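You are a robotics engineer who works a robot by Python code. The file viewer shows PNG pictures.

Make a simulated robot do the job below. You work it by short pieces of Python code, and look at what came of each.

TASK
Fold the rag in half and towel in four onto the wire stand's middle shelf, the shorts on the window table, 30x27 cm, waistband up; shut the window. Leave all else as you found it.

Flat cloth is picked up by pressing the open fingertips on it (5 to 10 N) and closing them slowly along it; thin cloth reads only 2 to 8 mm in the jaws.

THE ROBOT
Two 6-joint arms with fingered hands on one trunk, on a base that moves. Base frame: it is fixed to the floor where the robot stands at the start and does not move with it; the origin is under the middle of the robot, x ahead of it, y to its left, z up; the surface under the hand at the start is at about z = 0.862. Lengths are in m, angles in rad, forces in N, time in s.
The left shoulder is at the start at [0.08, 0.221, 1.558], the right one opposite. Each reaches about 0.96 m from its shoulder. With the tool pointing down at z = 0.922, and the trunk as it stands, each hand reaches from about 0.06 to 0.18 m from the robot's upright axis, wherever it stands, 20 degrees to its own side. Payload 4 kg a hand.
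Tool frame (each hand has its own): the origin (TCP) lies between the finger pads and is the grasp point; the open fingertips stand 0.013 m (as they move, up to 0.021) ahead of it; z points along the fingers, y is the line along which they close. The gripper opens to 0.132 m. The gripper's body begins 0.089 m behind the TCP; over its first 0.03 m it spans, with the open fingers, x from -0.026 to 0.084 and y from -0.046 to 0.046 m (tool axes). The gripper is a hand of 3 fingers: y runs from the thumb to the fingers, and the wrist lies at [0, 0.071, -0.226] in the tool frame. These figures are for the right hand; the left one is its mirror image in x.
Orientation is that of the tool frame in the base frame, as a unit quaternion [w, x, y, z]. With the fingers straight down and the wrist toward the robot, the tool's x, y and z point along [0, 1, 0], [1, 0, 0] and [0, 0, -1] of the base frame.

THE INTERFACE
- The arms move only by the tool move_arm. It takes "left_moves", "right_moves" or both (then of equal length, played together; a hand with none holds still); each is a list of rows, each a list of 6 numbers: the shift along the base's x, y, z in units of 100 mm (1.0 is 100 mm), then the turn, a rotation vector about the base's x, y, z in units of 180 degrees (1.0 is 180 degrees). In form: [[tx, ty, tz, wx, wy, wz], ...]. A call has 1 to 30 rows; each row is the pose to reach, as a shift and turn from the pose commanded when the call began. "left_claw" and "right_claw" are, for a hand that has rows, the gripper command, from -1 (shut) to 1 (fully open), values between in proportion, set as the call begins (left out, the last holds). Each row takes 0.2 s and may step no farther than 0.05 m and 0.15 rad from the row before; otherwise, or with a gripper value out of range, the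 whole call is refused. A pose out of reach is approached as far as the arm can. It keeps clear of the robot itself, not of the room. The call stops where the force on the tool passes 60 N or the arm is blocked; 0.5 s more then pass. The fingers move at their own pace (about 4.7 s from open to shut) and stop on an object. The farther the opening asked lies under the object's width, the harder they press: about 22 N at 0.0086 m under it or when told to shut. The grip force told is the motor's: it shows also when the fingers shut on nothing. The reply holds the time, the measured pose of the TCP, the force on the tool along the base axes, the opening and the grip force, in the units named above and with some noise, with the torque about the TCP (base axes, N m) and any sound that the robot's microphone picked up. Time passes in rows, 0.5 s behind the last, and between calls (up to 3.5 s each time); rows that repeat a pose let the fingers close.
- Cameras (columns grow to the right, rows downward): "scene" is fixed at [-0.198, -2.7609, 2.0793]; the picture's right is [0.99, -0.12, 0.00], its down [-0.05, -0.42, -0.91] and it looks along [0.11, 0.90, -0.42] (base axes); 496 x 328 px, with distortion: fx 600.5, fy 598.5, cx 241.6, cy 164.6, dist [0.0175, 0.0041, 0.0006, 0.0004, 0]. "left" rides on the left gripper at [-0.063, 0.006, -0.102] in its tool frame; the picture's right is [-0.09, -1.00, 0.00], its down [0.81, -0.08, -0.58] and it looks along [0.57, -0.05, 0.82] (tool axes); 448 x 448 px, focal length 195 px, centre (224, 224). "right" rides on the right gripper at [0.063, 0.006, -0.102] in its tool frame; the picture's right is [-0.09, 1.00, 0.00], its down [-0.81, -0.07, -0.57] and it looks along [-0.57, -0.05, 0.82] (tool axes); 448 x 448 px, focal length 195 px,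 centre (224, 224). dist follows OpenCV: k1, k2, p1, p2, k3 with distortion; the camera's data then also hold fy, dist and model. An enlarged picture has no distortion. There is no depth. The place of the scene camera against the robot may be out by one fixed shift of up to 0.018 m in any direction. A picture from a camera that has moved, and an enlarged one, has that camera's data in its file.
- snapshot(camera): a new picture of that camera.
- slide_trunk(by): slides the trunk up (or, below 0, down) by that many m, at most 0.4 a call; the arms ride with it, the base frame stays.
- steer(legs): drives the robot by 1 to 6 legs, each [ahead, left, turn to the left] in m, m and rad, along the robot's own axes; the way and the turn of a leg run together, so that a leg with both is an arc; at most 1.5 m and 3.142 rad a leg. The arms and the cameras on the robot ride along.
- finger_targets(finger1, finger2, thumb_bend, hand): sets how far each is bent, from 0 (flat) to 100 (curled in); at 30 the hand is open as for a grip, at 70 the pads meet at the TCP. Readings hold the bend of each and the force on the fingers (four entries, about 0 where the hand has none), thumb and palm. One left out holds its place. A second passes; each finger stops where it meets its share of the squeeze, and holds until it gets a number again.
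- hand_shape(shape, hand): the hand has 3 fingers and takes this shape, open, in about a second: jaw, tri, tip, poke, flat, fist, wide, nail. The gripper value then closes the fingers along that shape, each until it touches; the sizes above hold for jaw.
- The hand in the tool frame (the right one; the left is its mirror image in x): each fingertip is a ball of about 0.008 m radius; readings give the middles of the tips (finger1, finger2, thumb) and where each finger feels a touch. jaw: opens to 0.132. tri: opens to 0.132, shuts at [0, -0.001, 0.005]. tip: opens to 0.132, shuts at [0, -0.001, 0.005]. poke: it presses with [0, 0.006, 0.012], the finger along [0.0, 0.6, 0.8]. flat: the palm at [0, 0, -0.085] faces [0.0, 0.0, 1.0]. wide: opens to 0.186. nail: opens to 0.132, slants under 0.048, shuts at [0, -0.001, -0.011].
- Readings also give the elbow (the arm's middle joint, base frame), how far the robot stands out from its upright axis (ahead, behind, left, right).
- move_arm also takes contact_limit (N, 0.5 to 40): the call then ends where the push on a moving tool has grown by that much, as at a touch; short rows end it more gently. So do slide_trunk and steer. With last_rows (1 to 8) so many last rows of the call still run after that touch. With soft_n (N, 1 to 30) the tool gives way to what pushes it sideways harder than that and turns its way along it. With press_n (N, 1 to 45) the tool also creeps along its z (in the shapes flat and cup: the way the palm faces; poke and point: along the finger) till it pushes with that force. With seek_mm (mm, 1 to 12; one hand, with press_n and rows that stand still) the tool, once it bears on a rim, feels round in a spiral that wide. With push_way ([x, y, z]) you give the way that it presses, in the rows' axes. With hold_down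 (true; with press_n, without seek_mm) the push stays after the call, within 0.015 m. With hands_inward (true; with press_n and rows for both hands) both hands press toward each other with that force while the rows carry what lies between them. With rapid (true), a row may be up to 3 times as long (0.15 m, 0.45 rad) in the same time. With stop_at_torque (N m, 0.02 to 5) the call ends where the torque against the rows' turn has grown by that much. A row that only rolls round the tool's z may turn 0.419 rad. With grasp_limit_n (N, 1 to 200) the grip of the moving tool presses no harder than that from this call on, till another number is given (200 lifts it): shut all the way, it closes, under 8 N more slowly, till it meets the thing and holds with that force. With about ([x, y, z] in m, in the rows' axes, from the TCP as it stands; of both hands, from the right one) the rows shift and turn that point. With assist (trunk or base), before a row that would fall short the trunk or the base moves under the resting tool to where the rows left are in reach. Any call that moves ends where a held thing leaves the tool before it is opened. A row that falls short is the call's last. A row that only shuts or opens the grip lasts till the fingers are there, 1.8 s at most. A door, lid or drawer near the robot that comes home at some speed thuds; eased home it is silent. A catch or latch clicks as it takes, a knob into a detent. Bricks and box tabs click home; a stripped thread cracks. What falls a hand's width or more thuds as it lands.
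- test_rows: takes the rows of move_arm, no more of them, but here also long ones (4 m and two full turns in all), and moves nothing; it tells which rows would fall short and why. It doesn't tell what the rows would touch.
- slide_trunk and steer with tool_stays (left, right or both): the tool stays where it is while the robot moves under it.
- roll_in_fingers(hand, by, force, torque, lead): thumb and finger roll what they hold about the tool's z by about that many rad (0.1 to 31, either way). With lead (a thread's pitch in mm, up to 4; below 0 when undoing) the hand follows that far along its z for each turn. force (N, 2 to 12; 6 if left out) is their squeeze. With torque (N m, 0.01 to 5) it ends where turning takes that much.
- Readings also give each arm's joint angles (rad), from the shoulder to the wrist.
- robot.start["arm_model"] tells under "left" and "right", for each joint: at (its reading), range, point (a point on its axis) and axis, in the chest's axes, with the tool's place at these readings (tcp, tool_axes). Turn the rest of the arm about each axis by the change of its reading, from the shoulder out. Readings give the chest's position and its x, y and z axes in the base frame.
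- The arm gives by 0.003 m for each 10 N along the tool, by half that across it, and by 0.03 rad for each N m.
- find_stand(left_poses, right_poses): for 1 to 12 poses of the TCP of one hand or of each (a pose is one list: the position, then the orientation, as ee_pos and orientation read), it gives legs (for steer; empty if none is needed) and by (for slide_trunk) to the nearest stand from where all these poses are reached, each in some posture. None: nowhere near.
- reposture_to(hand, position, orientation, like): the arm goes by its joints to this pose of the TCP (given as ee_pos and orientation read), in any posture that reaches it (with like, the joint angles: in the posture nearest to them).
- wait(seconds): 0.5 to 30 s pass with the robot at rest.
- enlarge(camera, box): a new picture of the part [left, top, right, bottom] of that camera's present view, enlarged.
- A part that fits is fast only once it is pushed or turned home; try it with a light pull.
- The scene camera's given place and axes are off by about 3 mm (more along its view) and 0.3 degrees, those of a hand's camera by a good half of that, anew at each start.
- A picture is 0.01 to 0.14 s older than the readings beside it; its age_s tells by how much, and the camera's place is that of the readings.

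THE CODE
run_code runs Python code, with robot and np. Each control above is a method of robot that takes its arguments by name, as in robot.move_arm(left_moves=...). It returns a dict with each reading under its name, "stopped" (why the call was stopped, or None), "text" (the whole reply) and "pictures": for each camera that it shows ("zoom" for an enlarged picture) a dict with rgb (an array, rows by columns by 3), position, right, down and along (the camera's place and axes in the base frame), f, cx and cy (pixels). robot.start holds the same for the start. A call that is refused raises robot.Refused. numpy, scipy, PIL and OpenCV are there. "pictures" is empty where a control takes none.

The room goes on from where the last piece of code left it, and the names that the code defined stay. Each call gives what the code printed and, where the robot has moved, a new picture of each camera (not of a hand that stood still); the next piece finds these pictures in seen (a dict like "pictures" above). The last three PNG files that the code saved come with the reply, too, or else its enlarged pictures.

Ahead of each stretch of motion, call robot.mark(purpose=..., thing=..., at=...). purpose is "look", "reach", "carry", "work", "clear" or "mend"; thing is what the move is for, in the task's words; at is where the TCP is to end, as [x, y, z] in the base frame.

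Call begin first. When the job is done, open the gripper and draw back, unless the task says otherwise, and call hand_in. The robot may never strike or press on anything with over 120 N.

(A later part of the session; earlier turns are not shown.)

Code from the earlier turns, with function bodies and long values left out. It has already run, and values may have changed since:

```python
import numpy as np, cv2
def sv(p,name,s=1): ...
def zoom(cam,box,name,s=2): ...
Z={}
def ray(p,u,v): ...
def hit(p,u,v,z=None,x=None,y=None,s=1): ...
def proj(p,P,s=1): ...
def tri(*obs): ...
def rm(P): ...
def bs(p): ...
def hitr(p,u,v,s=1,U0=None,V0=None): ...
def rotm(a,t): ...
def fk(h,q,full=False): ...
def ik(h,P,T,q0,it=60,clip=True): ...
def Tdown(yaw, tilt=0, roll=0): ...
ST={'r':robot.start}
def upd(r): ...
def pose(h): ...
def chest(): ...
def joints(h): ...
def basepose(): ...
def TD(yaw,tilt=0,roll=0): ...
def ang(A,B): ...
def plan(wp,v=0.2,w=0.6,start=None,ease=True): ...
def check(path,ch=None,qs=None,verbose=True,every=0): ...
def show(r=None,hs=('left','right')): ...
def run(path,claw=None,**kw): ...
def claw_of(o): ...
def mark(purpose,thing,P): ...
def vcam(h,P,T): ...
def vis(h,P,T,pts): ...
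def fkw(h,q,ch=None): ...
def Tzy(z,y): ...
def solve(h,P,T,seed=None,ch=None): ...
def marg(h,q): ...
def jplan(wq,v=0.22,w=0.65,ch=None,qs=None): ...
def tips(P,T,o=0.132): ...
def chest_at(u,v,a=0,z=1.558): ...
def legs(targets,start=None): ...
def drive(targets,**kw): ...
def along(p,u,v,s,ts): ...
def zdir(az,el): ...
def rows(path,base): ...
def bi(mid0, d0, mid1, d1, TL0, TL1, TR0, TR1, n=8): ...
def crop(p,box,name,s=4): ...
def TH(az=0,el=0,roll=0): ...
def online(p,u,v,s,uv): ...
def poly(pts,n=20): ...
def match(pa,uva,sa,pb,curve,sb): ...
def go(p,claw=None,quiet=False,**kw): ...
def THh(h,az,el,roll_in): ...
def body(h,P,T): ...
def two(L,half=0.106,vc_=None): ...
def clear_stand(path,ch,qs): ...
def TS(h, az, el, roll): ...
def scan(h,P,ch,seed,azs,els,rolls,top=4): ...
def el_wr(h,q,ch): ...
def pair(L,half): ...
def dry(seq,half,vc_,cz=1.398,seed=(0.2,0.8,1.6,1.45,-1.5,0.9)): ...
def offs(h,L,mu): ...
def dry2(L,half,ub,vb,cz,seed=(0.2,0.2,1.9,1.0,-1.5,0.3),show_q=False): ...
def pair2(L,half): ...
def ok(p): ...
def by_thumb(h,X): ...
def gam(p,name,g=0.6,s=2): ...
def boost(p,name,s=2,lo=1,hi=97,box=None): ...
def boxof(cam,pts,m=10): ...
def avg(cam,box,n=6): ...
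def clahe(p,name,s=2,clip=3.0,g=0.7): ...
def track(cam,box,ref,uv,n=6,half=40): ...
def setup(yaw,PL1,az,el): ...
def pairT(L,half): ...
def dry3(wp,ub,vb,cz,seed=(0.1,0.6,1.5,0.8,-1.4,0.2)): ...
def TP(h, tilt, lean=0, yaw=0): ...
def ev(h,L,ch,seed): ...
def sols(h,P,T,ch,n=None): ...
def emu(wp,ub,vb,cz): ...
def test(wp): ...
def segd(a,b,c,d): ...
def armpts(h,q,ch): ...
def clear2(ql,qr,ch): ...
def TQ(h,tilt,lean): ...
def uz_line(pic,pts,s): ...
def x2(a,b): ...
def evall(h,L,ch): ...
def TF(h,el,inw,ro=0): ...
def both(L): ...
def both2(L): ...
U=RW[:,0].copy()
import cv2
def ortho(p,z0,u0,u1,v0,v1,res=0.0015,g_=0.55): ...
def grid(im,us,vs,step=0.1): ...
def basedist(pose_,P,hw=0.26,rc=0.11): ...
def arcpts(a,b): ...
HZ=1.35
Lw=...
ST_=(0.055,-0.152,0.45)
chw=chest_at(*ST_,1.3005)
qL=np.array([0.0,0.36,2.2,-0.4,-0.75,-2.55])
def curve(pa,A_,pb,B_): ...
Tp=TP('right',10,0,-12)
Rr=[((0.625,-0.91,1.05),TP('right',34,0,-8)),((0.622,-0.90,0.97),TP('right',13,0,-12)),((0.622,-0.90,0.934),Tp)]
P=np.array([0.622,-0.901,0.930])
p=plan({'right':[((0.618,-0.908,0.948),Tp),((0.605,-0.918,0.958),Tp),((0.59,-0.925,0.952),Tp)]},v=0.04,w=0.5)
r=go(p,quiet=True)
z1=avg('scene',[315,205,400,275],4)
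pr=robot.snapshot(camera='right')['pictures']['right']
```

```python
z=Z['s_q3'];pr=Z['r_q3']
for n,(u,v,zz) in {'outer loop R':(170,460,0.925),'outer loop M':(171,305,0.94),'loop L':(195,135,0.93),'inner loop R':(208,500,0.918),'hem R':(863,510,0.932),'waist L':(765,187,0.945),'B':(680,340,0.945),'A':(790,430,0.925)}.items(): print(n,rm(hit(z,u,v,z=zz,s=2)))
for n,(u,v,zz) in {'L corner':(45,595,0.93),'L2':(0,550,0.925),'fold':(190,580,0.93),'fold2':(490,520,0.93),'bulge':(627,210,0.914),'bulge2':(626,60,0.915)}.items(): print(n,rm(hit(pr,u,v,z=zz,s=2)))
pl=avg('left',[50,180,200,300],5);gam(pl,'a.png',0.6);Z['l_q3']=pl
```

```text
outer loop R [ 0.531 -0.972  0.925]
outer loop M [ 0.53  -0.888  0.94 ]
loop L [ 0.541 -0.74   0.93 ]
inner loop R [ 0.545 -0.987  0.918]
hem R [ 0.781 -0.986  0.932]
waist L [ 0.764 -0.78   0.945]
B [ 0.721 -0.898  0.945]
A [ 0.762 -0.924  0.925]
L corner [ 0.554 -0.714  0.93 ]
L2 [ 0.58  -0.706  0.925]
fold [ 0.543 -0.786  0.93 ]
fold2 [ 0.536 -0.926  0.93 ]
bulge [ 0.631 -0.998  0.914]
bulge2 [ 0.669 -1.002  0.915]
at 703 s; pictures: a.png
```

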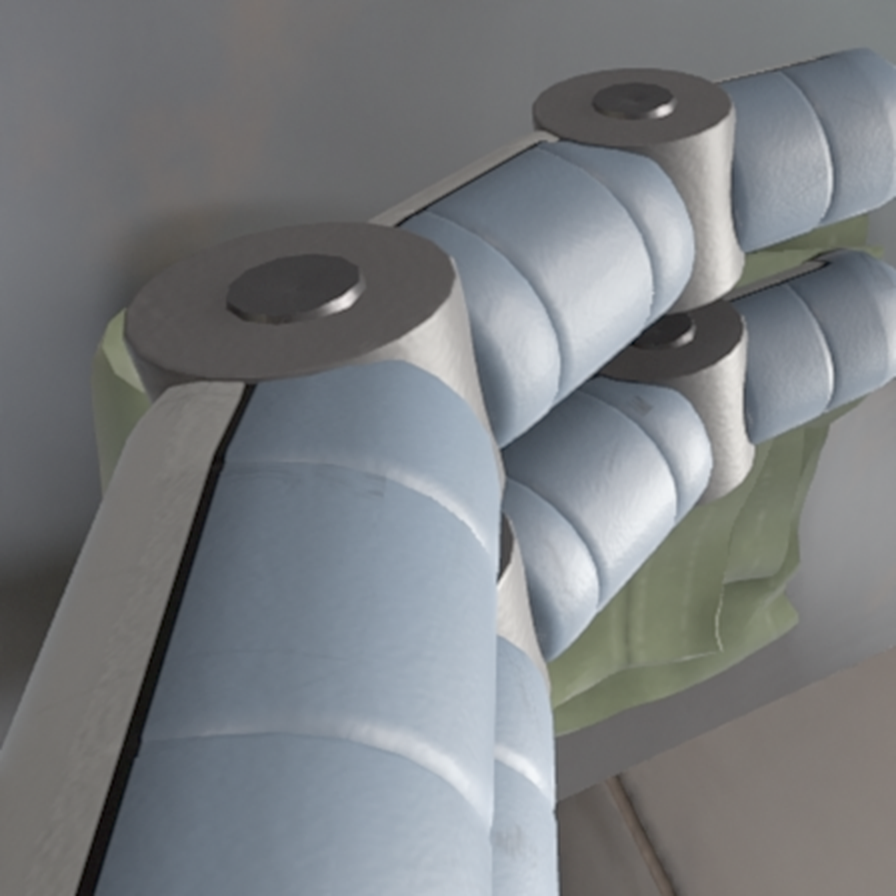

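```python
P2=np.array([0.589,-0.928,0.935])
p=plan({'right':[(P2,Tp)]},v=0.04,w=0.5)
r=go(p,quiet=True)
mark('clear','shorts',[0.60,-0.89,1.16])
pp=plan({'right':[(P2+[0,0,0.035],Tp),((0.595,-0.915,1.06),TP('right',36,0,-6)),((0.60,-0.885,1.16),TS('right',-2,-30,91))]},v=0.12,w=0.6)
pp['right']=[(P2,Tp)]*3+pp['right']
print(ok(pp))
r=go(pp,claw={'right':claw_of(0.125)})
pr=avg('right',[90,100,360,370],6);Z['r_q4']=pr;gam(pr,'a.png',0.8)
z1=avg('scene',[315,205,400,275],5); gam(z1,'b.png',0.6); Z['s_q4']=z1
```

```text
t 704.1 stopped None base [-0.127 -0.677 -0.007] chest z 1.3005
right [ 0.588 -0.928  0.934] z [ 0.17  -0.04  -0.985] y [-0.212 -0.977  0.003] F [ 0.514  0.846 -0.2  ] open 0.0 grip 22.5 ff [0.0, 0.0, 0.0, 0.0, 0.1, 0.0] q [ 0.145  0.675  1.386  0.7   -1.773  1.817]
True
right 14 rows worst 0.0001 margin 0.19 jump 0.11 q [ 0.102  0.569  2.     0.761 -1.548  1.523] elbow [ 0.186 -0.926  1.005] wrist [ 0.402 -0.949  1.272]
t 707.5 stopped None base [-0.127 -0.677 -0.007] chest z 1.3005
right [ 0.6   -0.886  1.16 ] z [ 0.864 -0.034 -0.502] y [-0.048 -0.999 -0.015] F [ 2.331  0.57  -0.1  ] open 0.1249 grip 0.0 ff [0.0, 0.0, 0.0, 0.0, 0.0, 0.1] q [ 0.103  0.565  2.018  0.759 -1.557  1.534]
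at 708 s; pictures: scene, right, a.png, b.png
```

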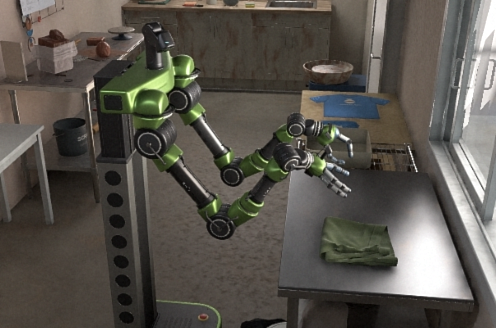

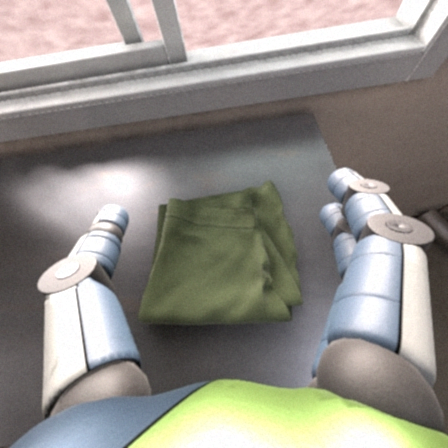

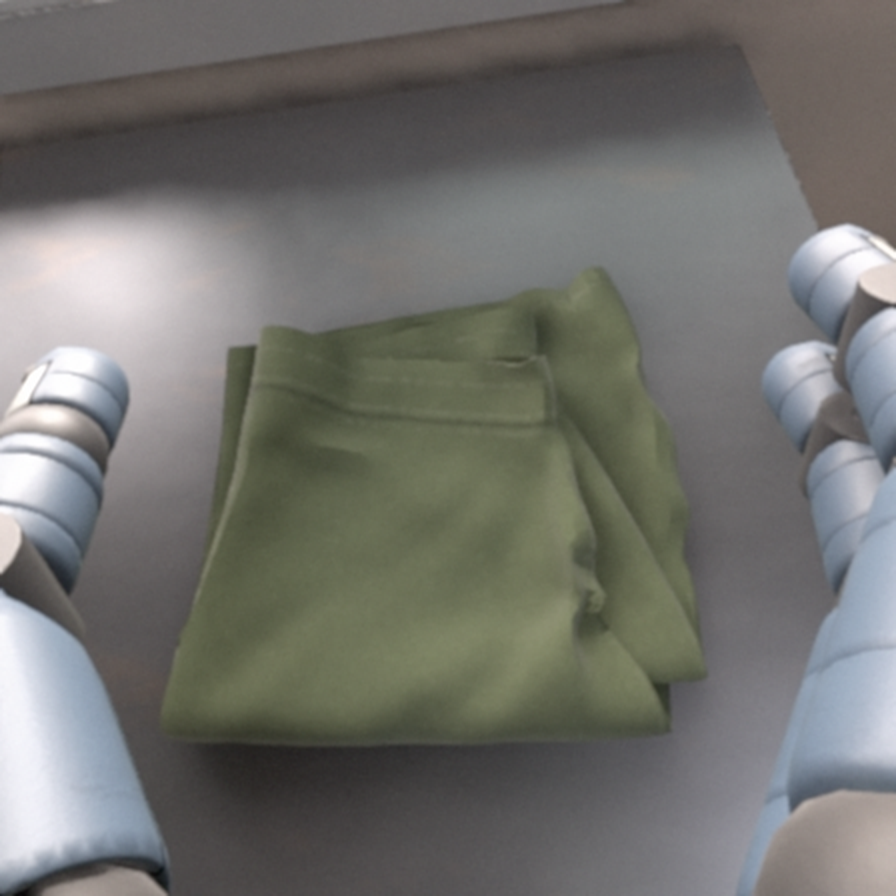

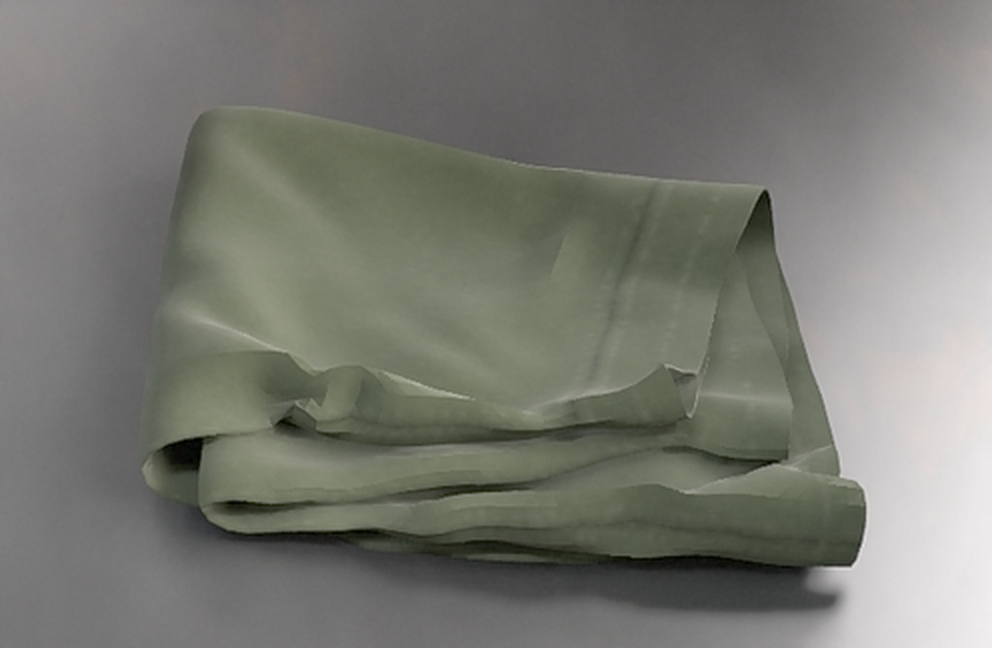

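```python
pr=Z['r_q4'];z=Z['s_q4'];pts=[]
t=tri((pr,163,725,2),(z,200,120,2));print('L corner',rm(t[0]),t[1])
t=tri((pr,670,733,2),(z,142,470,2));print('outer loop',rm(t[0]),t[1])
t=tri((pr,706,679,2),(z,200,505,2));print('inner loop',rm(t[0]),t[1])
for (u,v,zz) in [(228,348,0.915),(264,326,0.935),(595,266,0.932),(612,280,0.92),(638,335,0.92),(668,425,0.915),(688,500,0.914),(697,620,0.918),(706,679,0.916),(670,733,0.92),(400,744,0.925),(180,738,0.925),(161,722,0.923),(178,645,0.915),(200,580,0.915),(215,490,0.915)]:
    pts.append(rm(hit(pr,u,v,z=zz,s=2))[:2]);print(pts[-1])
Pq=np.array(pts)
print('aligned',Pq.max(0)-Pq.min(0),cv2.minAreaRect((Pq*1000).astype(np.float32)))
for a_ in (-10,-8,-6,-4,-2,0,2,4):
    Rm=rotm([0,0,1],np.radians(a_))[:2,:2];Q_=Pq@Rm;d=Q_.max(0)-Q_.min(0);print(a_,d,round(d[0]*d[1]*1e4))
```

```text
L corner [ 0.547 -0.717  0.924] [0.0039, 0.0039]
outer loop [ 0.523 -0.963  0.913] [0.0016, 0.0016]
inner loop [ 0.544 -0.985  0.915] [0.0018, 0.0018]
[ 0.771 -0.736]
[ 0.771 -0.767]
[ 0.784 -0.975]
[ 0.78  -0.987]
[ 0.738 -0.994]
[ 0.68  -0.999]
[ 0.635 -0.999]
[ 0.573 -0.987]
[ 0.546 -0.985]
[ 0.525 -0.962]
[ 0.532 -0.835]
[ 0.544 -0.727]
[ 0.553 -0.715]
[ 0.59  -0.717]
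[ 0.623 -0.727]
[ 0.675 -0.733]
aligned [0.259 0.284] ((660.4110107421875, -861.1235961914062), (279.0745849609375, 259.6643371582031), 86.72523498535156)
-10 [0.279 0.284] 794
-8 [0.272 0.28 ] 760
-6 [0.265 0.276] 733
-4 [0.261 0.278] 727
-2 [0.26  0.281] 729
0 [0.259 0.284] 736
2 [0.259 0.288] 745
4 [0.262 0.292] 764
at 708 s; pictures: none, as the robot has not moved
```

```python
Lw[0]=((0.92,-0.19,HZ),TS('right',-12,0,90))
o,Q=ev('right',Lw,chw,(0.5,0.8,1.4,-0.3,-0.8,1.8));print(o)
p=jplan({'left':[qL],'right':[Q[0]]},v=0.2,w=0.65)
mark('reach','window',[1.052,-0.218,HZ])
r=go(p,claw={'right':claw_of(0.05),'left':claw_of(0.09)})
r=drive([(-0.135,-0.13,0.0),ST_]);show(r)
```

```text
[0.65, 1.15, 1.1, 1.1, 0.7, 0.53]
left 9 rows worst 0.0002 margin 0.31 jump 0.04 q [-0.    0.36  2.2  -0.4  -0.75 -2.55] elbow [ 0.123 -0.46   0.963] wrist [ 0.342 -0.461  1.228]
right 9 rows worst 0.0000 margin 0.48 jump 0.06 q [ 0.229  0.774  1.915  0.296 -1.136  1.443] elbow [ 0.234 -0.968  1.059] wrist [ 0.413 -1.01   1.35 ]
t 710.1 stopped None base [-0.127 -0.677 -0.007] chest z 1.3005
left [ 0.575 -0.43   1.205] z [ 0.928  0.016 -0.372] y [-0.338 -0.383 -0.859] F [-0.048  0.194 -1.7  ] open 0.091 grip 0.1 ff [0.1, 0.1, 0.1, 0.0, 0.1, 0.0] q [ 0.002  0.354  2.218 -0.393 -0.756 -2.553]
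right [ 0.634 -1.093  1.35 ] z [ 0.791 -0.612 -0.001] y [-0.612 -0.791 -0.003] F [3.773 2.673 0.7  ] open 0.0495 grip 0.0 ff [0.0, 0.0, 0.0, 0.1, 0.0, 0.0] q [ 0.234  0.773  1.934  0.305 -1.152  1.445]
t 715.3 stopped None base [ 0.058 -0.154  0.452] chest z 1.3005
left [0.57  0.381 1.206] z [ 0.824  0.429 -0.37 ] y [-0.13  -0.492 -0.861] F [-0.24   0.559 -1.2  ] open 0.091 grip 0.1 ff [0.1, 0.0, 0.0, 0.0, 0.0, 0.0] q [ 0.002  0.354  2.218 -0.393 -0.756 -2.553]
right [ 0.918 -0.187  1.351] z [ 0.981 -0.195  0.002] y [-0.195 -0.981  0.002] F [2.225 3.53  1.2  ] open 0.0493 grip 0.0 ff [0.0, 0.0, 0.1, 0.0, 0.0, 0.1] q [ 0.234  0.771  1.934  0.305 -1.15   1.44 ]
at 715 s; pictures: scene, right, left
```

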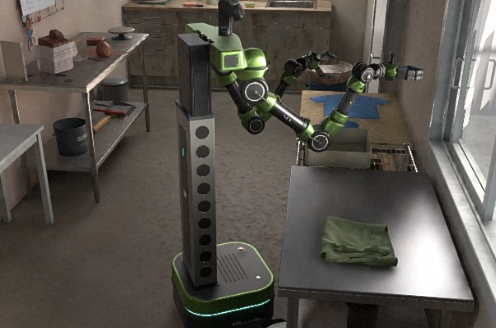

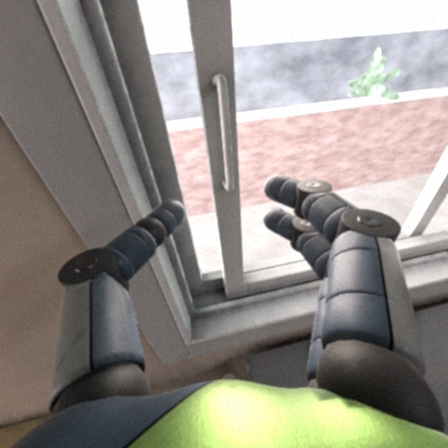

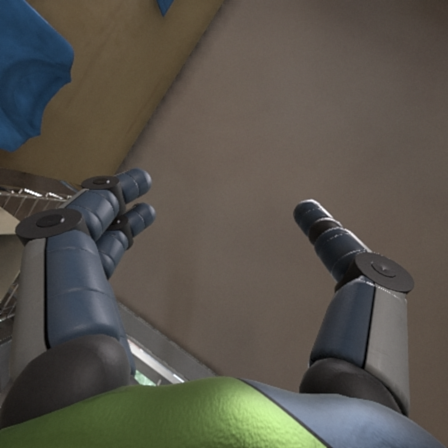

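```python
pr=avg('right',[150,55,300,205],6);Z['r_w1']=pr;gam(pr,'a.png',0.9)
zs=avg('scene',[400,40,496,104],6);gam(zs,'b.png',0.8);Z['w_s3']=zs
print(rm(np.array(pr['position'])))
```

```text
[ 0.816 -0.172  1.413]
at 715 s; pictures: a.png, b.png
```

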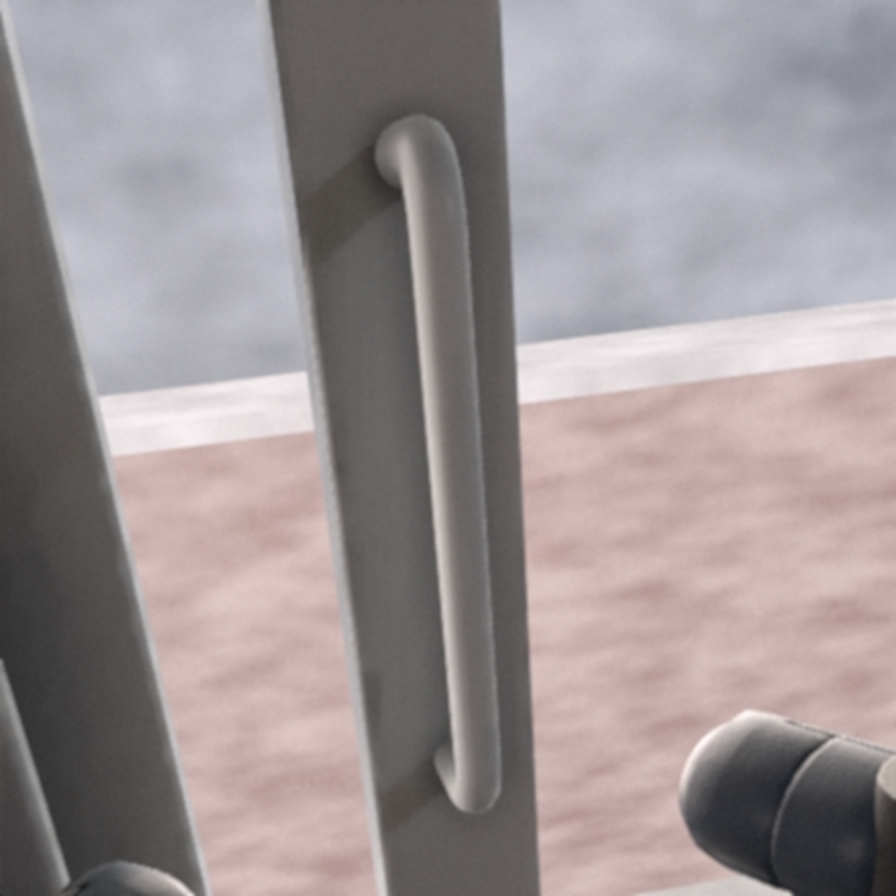

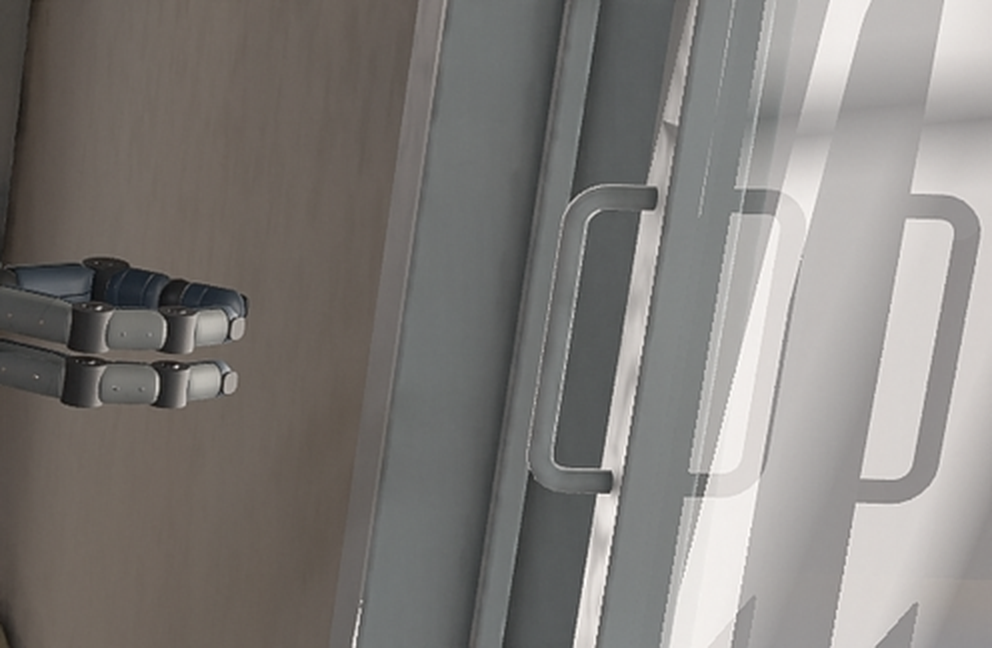

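```python
P,T=pose('right');tp=np.array(ST['r']['right_fingertips'])@T.T+P;print(tp)
zs=Z['w_s3'];pr=Z['r_w1']
print('tips centre px',proj(zs,bs(tp),2),'front',proj(zs,bs(tp+[0.008,0,0]),2))
for n,a,b in [('top foot',(655,197),(398,155)),('bottom foot',(611,481),(452,765))]:
    t=tri((zs,*a,2),(pr,*b,2));print(n,rm(t[0]),t[1])
curve(pr,[(437,250),(455,450),(471,680)],zs,[(575,225),(557,340),(541,460)])
```

```text
[[ 0.917 -0.22   1.363]
 [ 0.917 -0.221  1.339]
 [ 0.928 -0.155  1.351]]
tips centre px [[228.471 332.514]
 [220.799 390.148]
 [228.935 319.199]] front [[248.288 333.172]
 [240.536 390.823]
 [248.267 319.836]]
top foot [ 1.079 -0.217  1.422] [0.0027, 0.0027]
bottom foot [ 1.079 -0.217  1.302] [0.0026, 0.0026]
(437, 250) [ 1.049 -0.218  1.405] [0.0001, 0.0001]
(455, 450) [ 1.049 -0.218  1.374] [0.0001, 0.0001]
(471, 680) [ 1.05  -0.218  1.33 ] [0.0001, 0.0001]
at 715 s; pictures: none, as the robot has not moved
```

```python
HZ=1.357;UB=1.050
def hp(v,az):
    T=TS('right',az,0,90);return (np.array([UB,v,HZ])-0.006*T[:,2],T)
P1,T1=hp(-0.218,-14)
p=plan({'right':[(P1-0.045*T1[:,2],T1),(P1,T1)]},v=0.1,w=0.5)
r=go(p,claw={'right':claw_of(0.04)},quiet=True)
pr=avg('right',[130,110,330,310],3);gam(pr,'a.png',0.9)
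zs=avg('scene',[420,40,496,104],3);gam(zs,'b.png',0.8)
```

```text
t 717.8 stopped None base [ 0.058 -0.154  0.452] chest z 1.3005
right [ 1.045 -0.217  1.356] z [ 0.97  -0.244 -0.001] y [-0.244 -0.97   0.002] F [1.741 3.823 0.9  ] open 0.0405 grip 0.1 ff [0.0, 0.1, 0.1, 0.1, 0.1, 0.0] q [ 0.311  0.986  1.44   0.398 -0.894  1.312]
at 718 s; pictures: scene, right, a.png, b.png
```

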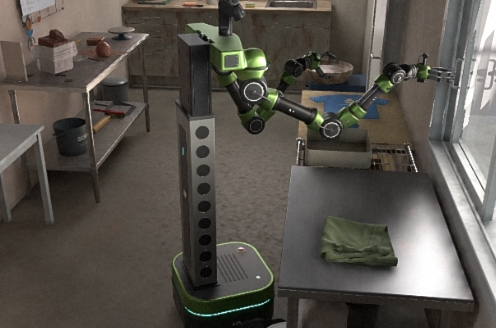

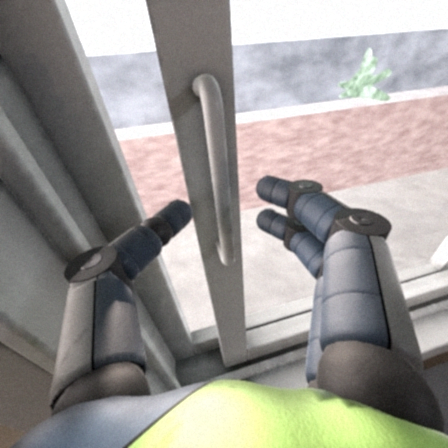

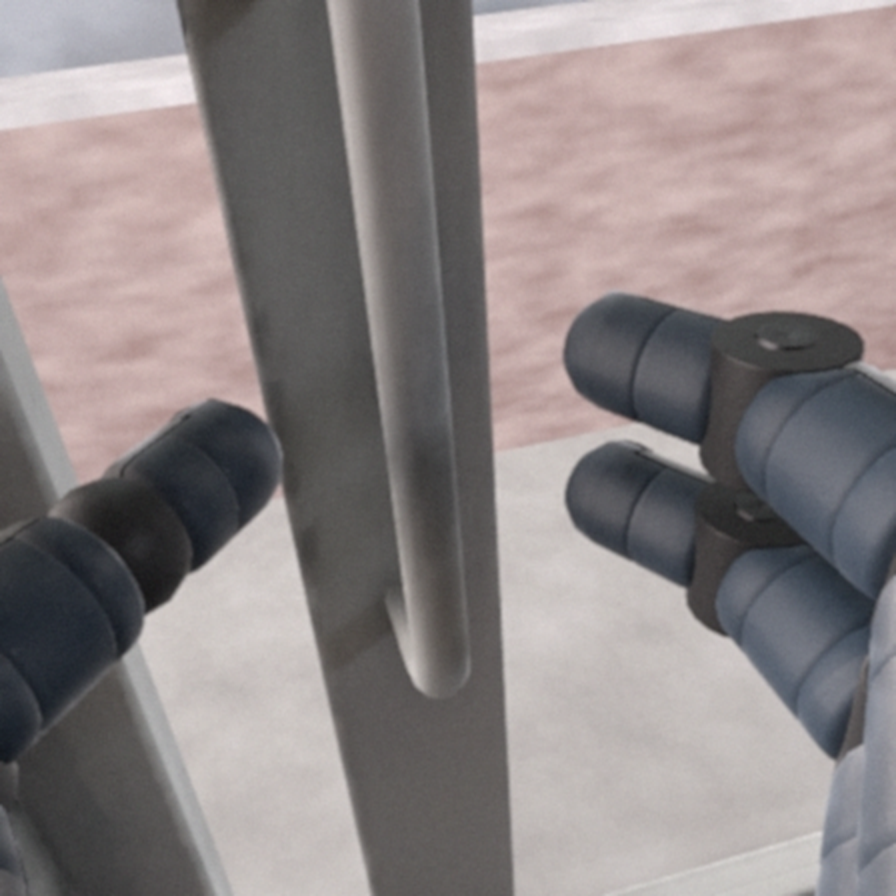

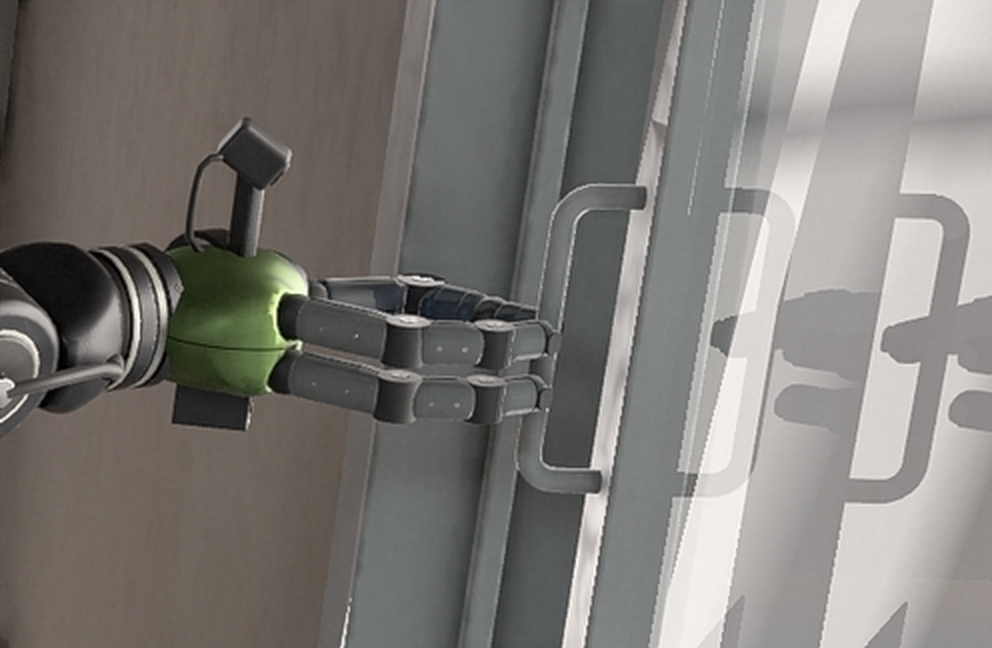

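```python
def hp(v,az):
    T=TS('right',az,0,90);return (np.array([UB,v,HZ])-0.004*T[:,2],T)
P1,T1=hp(-0.218,-14)
r=run({'right':[(P1,T1)]*8},claw={'right':-1});show(r,hs=('right',))
mark('work','window',[1.047,-0.73,HZ])
p=plan({'right':[hp(-0.25,-15)]},v=0.03,w=0.5)
r=go(p,quiet=True,contact_limit=35)
zs=avg('scene',[420,40,496,104],3);gam(zs,'b.png',0.8)
```

```text
t 720.0 stopped None base [ 0.058 -0.154  0.452] chest z 1.3005
right [ 1.046 -0.217  1.358] z [ 0.97  -0.245  0.   ] y [-0.245 -0.97   0.001] F [0.494 1.768 1.3  ] open 0.0061 grip 22.7 ff [10.0, 10.0, 0.1, 0.0, 16.2, 0.1] q [ 0.311  0.991  1.433  0.396 -0.892  1.312]
  > right_touch: [[0.0115, 0.0041, 0.0068], [-0.0117, 0.0033, 0.007], [0.0, -0.0056, 0.0064]]
t 722.6 stopped stopped in row 7 (right hand): the held thing left the tool; the commanded pose is now the measured one base [ 0.058 -0.154  0.452] chest z 1.3005
right [ 1.043 -0.237  1.357] z [ 0.972 -0.235  0.003] y [-0.235 -0.972 -0.001] F [ 1.294 11.538  2.1  ] open 0.0065 grip 5.3 ff [0.2, 0.3, 0.0, 0.0, 7.9, 0.0] q [ 0.351  0.977  1.463  0.457 -0.915  1.279]
  > right_touch: [-, -, [0.0004, -0.01, 0.0081]]
  > stopped in row 7 (right hand): the held thing left the tool; the commanded pose is now the measured one
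at 723 s; pictures: scene, right, b.png
```

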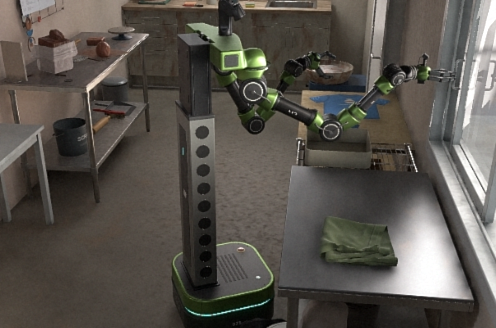

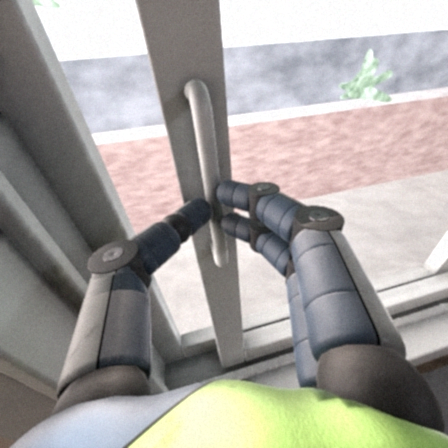

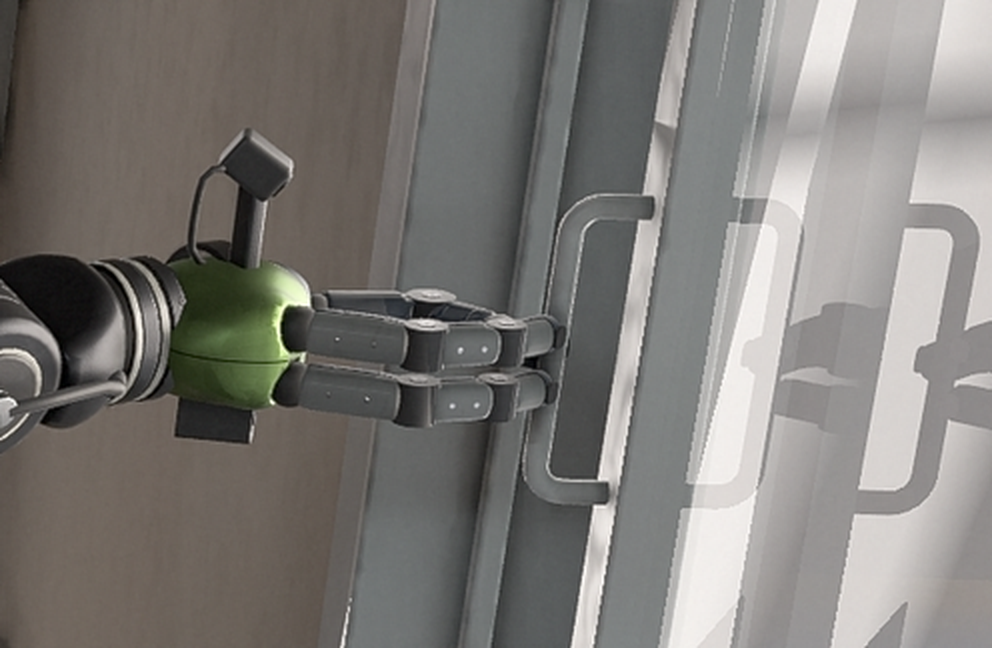

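```python
print(ST['r']['right_fingertips'])
def hq(vbar,az):
    T=TS('right',az,0,90);th=np.array([1.0565,vbar+0.013,HZ]);return (th-T@np.array([0,-0.0195,0.004]),T)
wp=[hq(-0.24,-15),hq(-0.35,-18),hq(-0.55,-26),hq(-0.68,-32)]
print([w_[0] for w_ in wp])
p=plan({'right':wp},v=0.1,w=0.5)
p['right']=[pose('right')]+p['right']
print(ok(p))
r=go(p,claw={'right':claw_of(0.018)})
zs=avg('scene',[400,20,496,240],3);gam(zs,'b.png',0.8)
```

```text
[[0.0116, 0.0046, 0.0036], [-0.012, 0.0046, 0.0041], [-0.0005, -0.0151, 0.0043]]
[array([ 1.048, -0.245,  1.357]), array([ 1.047, -0.354,  1.357]), array([ 1.044, -0.553,  1.357]), array([ 1.043, -0.681,  1.357])]
True
right 25 rows worst 0.0002 margin 0.93 jump 0.05 q [ 0.933  1.185  0.986  0.898 -0.832  0.87 ] elbow [ 0.544 -0.483  1.195] wrist [ 0.814 -0.622  1.357]
t 730.2 stopped None base [ 0.058 -0.154  0.452] chest z 1.3005
right [ 1.051 -0.677  1.356] z [ 0.851 -0.525 -0.002] y [-0.525 -0.851 -0.005] F [14.025 15.889  3.4  ] open 0.0177 grip 0.0 ff [0.1, 0.0, 0.0, 0.0, 16.5, 0.1] q [ 0.934  1.187  0.991  0.906 -0.834  0.874]
  > right_touch: [-, -, [0.0001, -0.0122, 0.0]]
at 730 s; pictures: scene, right, b.png
```

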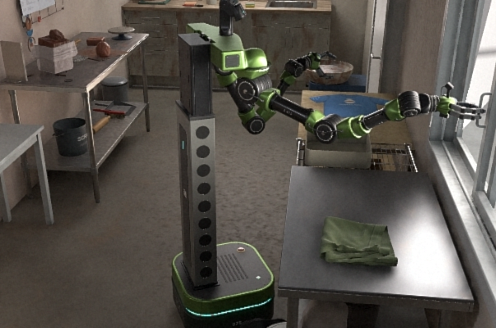

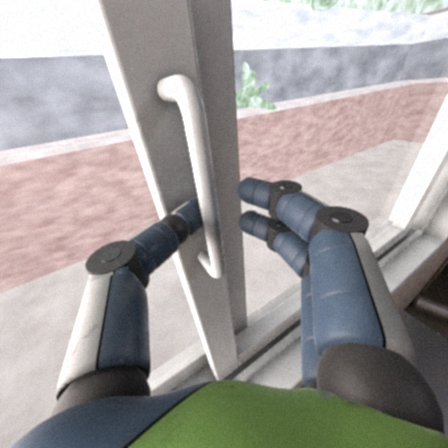

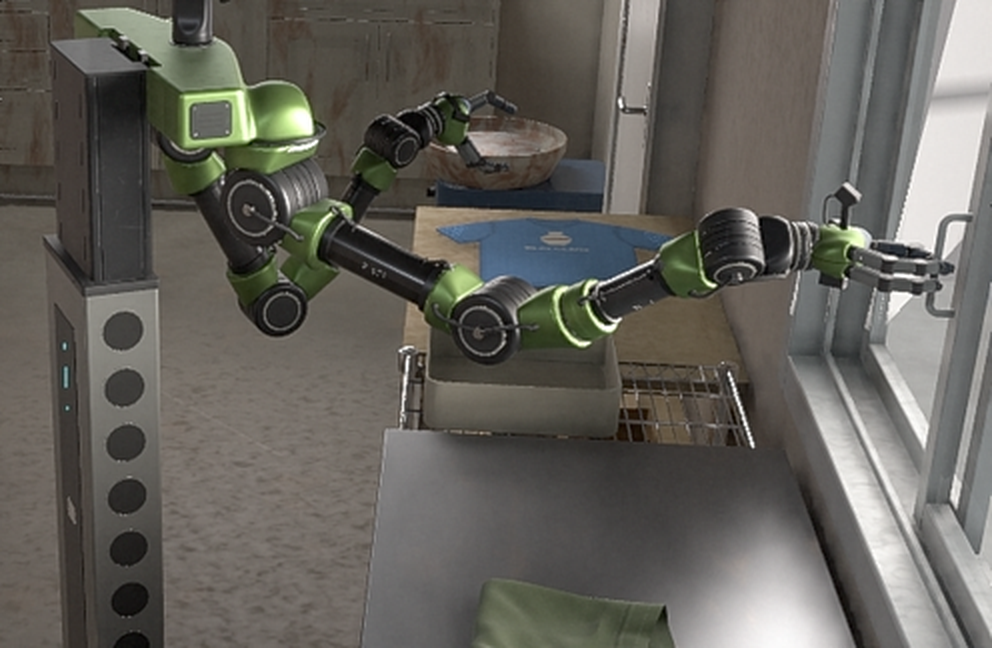

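```python
P,T=pose('right');ft=np.array(ST['r']['right_fingertips']);print(ft)
th=P+T@ft[2];c=P+T@np.array([0.0001,-0.0122,0.0]);n_=(c-th)/np.linalg.norm(c-th);print(th,n_,th+0.0132*n_)
pr=avg('right',[330,60,448,280],5);gam(pr,'a.png',1.3);Z['r_w2']=pr
pq=robot.snapshot(camera='right')['pictures']['right'];Z['r_w3']=pq
print('bar',hitr(pq,203,150,1,U0=1.051))
zs=avg('scene',[440,80,496,135],4);gam(zs,'b.png',0.8);Z['w_s4']=zs
```

```text
[[ 0.012  0.016  0.005]
 [-0.012  0.016  0.005]
 [-0.001 -0.017  0.004]]
[ 1.063 -0.665  1.355] [-0.945 -0.308  0.113] [ 1.05  -0.669  1.357]
bar [ 1.051 -0.67   1.394]
at 730 s; pictures: a.png, b.png
```

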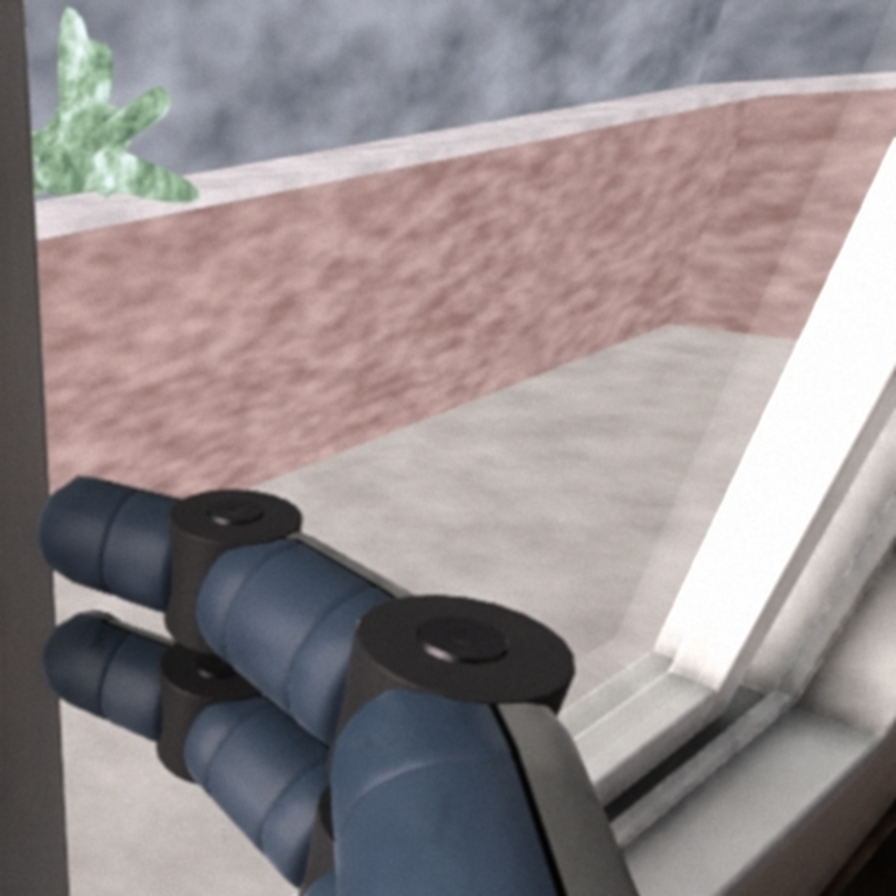

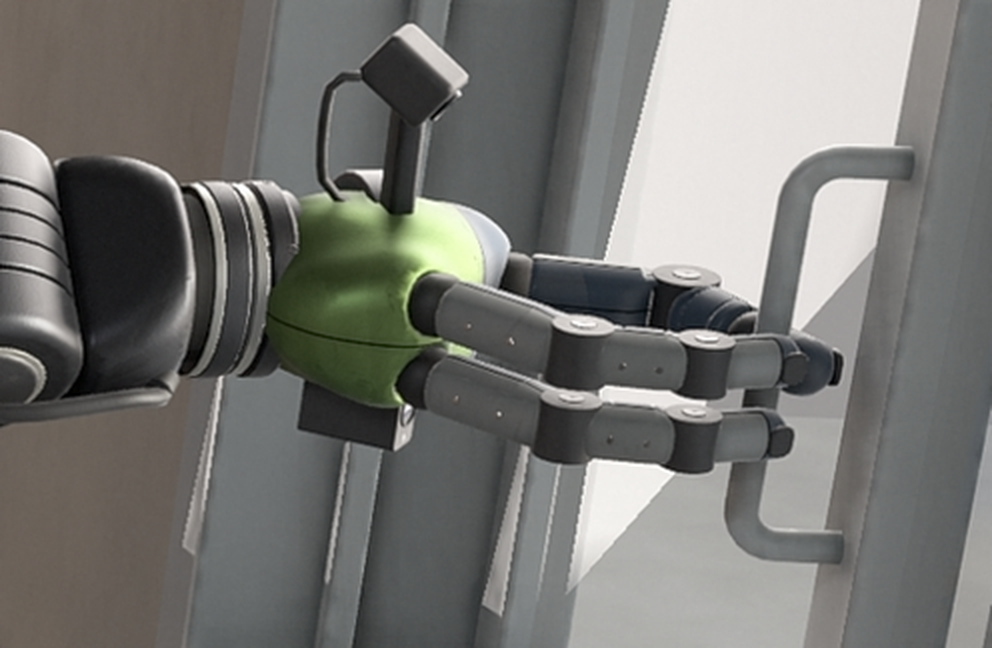

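```python
def hq(vbar,az,ub=1.0505):
    T=TS('right',az,0,90);th=np.array([ub,vbar+0.013,HZ]);return (th-T@np.array([0,-0.0175,0.004]),T)
p=plan({'right':[hq(-0.666,-32,1.058),hq(-0.666,-32)]},v=0.03,w=0.5)
r=go(p,quiet=True)
p=plan({'right':[hq(-0.775,-33)]},v=0.025,w=0.5,ease=False)
print(ok(p))
r=go(p,contact_limit=28)
print(r['text'][-600:])
pr=avg('right',[330,60,448,280],5);gam(pr,'a.png',1.3);Z['r_w4']=pr
```

```text
Traceback (most recent call last):
  File "code270", line 5, in <module>
    r=go(p,quiet=True)
  File "code69", line 10, in go
    r=run(p,claw,**kw);show(hs=list(p));return r
                       ~~~~^^^^^^^^^^^^
  File "code8", line 58, in show
    print('t',r['t'],'stopped',r['stopped'],'base',basepose(),'chest z',r['chest position'][2])
                                                   ~~~~~~~~^^
  File "code8", line 15, in basepose
    x,y,a=ST['r']['robot x, y, heading'];p=rm([x,y,0]);return np.array([p[0],p[1],a-th])
                                                              ~~~~~~~~^^^^^^^^^^^^^^^^^^
ValueError: setting an array element with a sequence. The requested array has an inhomogeneous shape after 1 dimensions. The detected shape was (3,) + inhomogeneous part.
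at 732 s; pictures: scene, right, left
```

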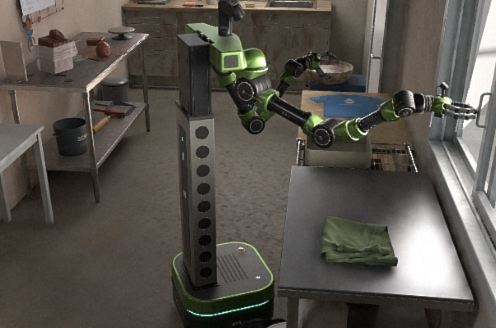

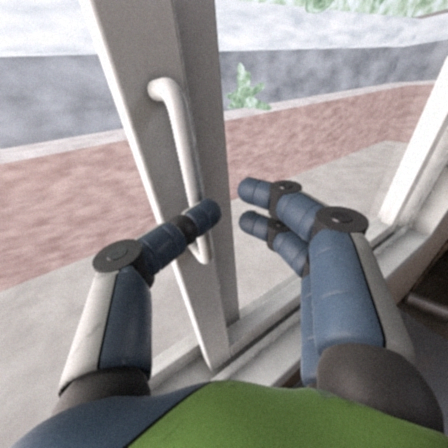

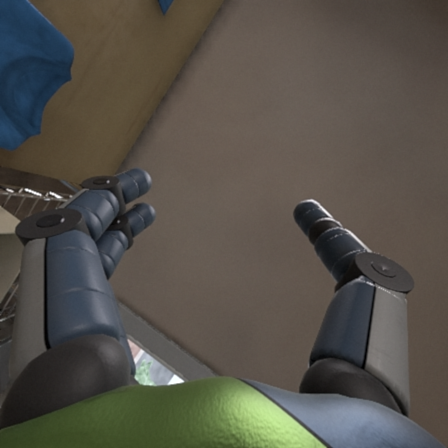

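```python
th=float(np.arctan2(U[1],U[0]));print(th)
def hq(vbar,az,ub=1.0505):
    T=TS('right',az,0,90);tb=np.array([ub,vbar+0.013,HZ]);return (tb-T@np.array([0,-0.0175,0.004]),T)
show(hs=('right',))
P,T=pose('right');ft=np.array(ST['r']['right_fingertips']);print('thumb',P+T@ft[2])
pq=robot.snapshot(camera='right')['pictures']['right']
zs=avg('scene',[440,80,496,135],4);gam(zs,'b.png',0.8)
print('bar',hitr(pq,188,150,1,U0=1.050))
```

```text
-0.23999999999999996
t 731.8 stopped None base [ 0.058 -0.154  0.45 ] chest z 1.3004
right [ 1.032 -0.677  1.356] z [ 0.842 -0.539 -0.002] y [-0.539 -0.842  0.002] F [-2.872  2.901  0.5  ] open 0.0162 grip 0.0 ff [0.0, 0.0, 0.0, 0.1, 3.9, 0.0] q [ 0.932  1.134  1.108  0.84  -0.871  0.948]
  > right_touch: [-, -, [-0.0004, -0.0163, 0.0093]]
thumb [ 1.039 -0.668  1.356]
bar [ 1.05  -0.668  1.391]
at 732 s; pictures: b.png
```

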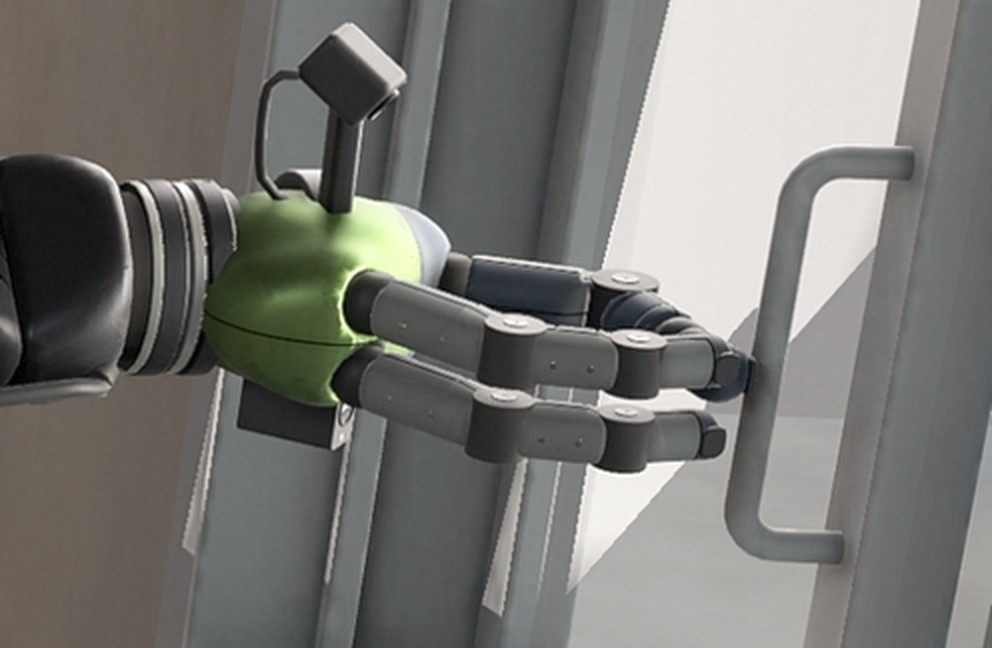

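```python
P,T=pose('right');T=TS('right',-32,0,90)
mark('mend','window',[1.038,-0.664,HZ])
p=plan({'right':[(P+[-0.002,0.010,0],T),(P+[0.001,0.018,0],T),(P+[0.009,0.018,0],T)]},v=0.03,w=0.5)
r=go(p,quiet=True)
P,T=pose('right');ft=np.array(ST['r']['right_fingertips']);print('thumb',P+T@ft[2])
```

```text
t 733.6 stopped None base [ 0.058 -0.154  0.452] chest z 1.3005
right [ 1.04  -0.656  1.357] z [ 0.846 -0.532  0.004] y [-0.532 -0.846  0.005] F [1.16  4.093 0.9  ] open 0.0186 grip 0.0 ff [0.0, 0.0, 0.1, 0.0, 0.0, 0.1] q [ 0.904  1.133  1.112  0.815 -0.86   0.96 ]
thumb [ 1.053 -0.643  1.358]
at 734 s; pictures: scene, right
```

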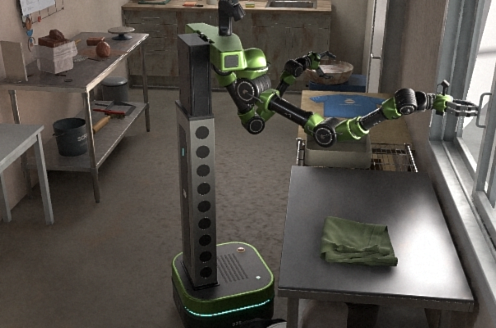

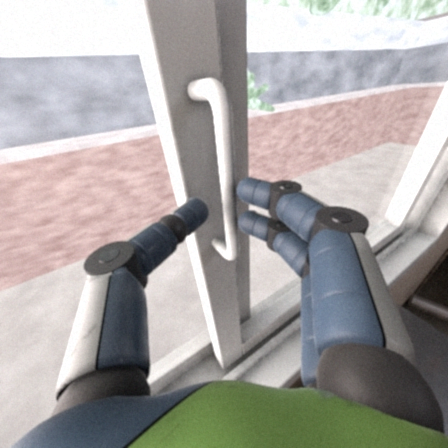

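```python
mark('work','window',[1.037,-0.74,HZ])
T=TS('right',-32,0,90)
p=plan({'right':[([1.0365,-0.666,HZ],T),([1.0365,-0.77,HZ],T)]},v=0.025,w=0.5,ease=False)
print(ok(p))
r=go(p,contact_limit=28)
P,T=pose('right');ft=np.array(ST['r']['right_fingertips']);print('thumb',P+T@ft[2])
print([l for l in r['text'].split('\n') if 'sound' in l.lower() or 'click' in l.lower() or 'thud' in l.lower()])
pr=avg('right',[330,60,448,280],5);gam(pr,'a.png',1.3);Z['r_w4']=pr
zs=avg('scene',[440,80,496,135],4);gam(zs,'b.png',0.8)
```

```text
True
right 23 rows worst 0.0002 margin 0.59 jump 0.04 q [ 1.046  1.354  0.626  1.152 -0.817  0.575] elbow [ 0.534 -0.527  1.256] wrist [ 0.808 -0.71   1.357]
t 738.0 stopped stopped in row 20 (right hand): the force on the tool changed by as much as was asked; the commanded pose now lies on the row's line, as far along as the tool got base [ 0.058 -0.154  0.452] chest z 1.3006
right [ 1.038 -0.721  1.357] z [ 0.865 -0.502  0.004] y [-0.502 -0.865 -0.002] F [ 1.303 18.232  1.3  ] open 0.0184 grip 0.0 ff [0.0, 0.0, 0.0, 0.1, 13.9, 0.0] q [ 1.007  1.237  0.873  1.049 -0.867  0.735]
  > right_touch: [-, -, [0.0006, -0.013, 0.008]]
  > heard: thud
  > stopped in row 20 (right hand): the force on the tool changed by as much as was asked; the commanded pose now lies on the row's line, as far along as the tool got
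thumb [ 1.05  -0.707  1.357]
['heard: thud']
at 738 s; pictures: scene, right, a.png, b.png
```

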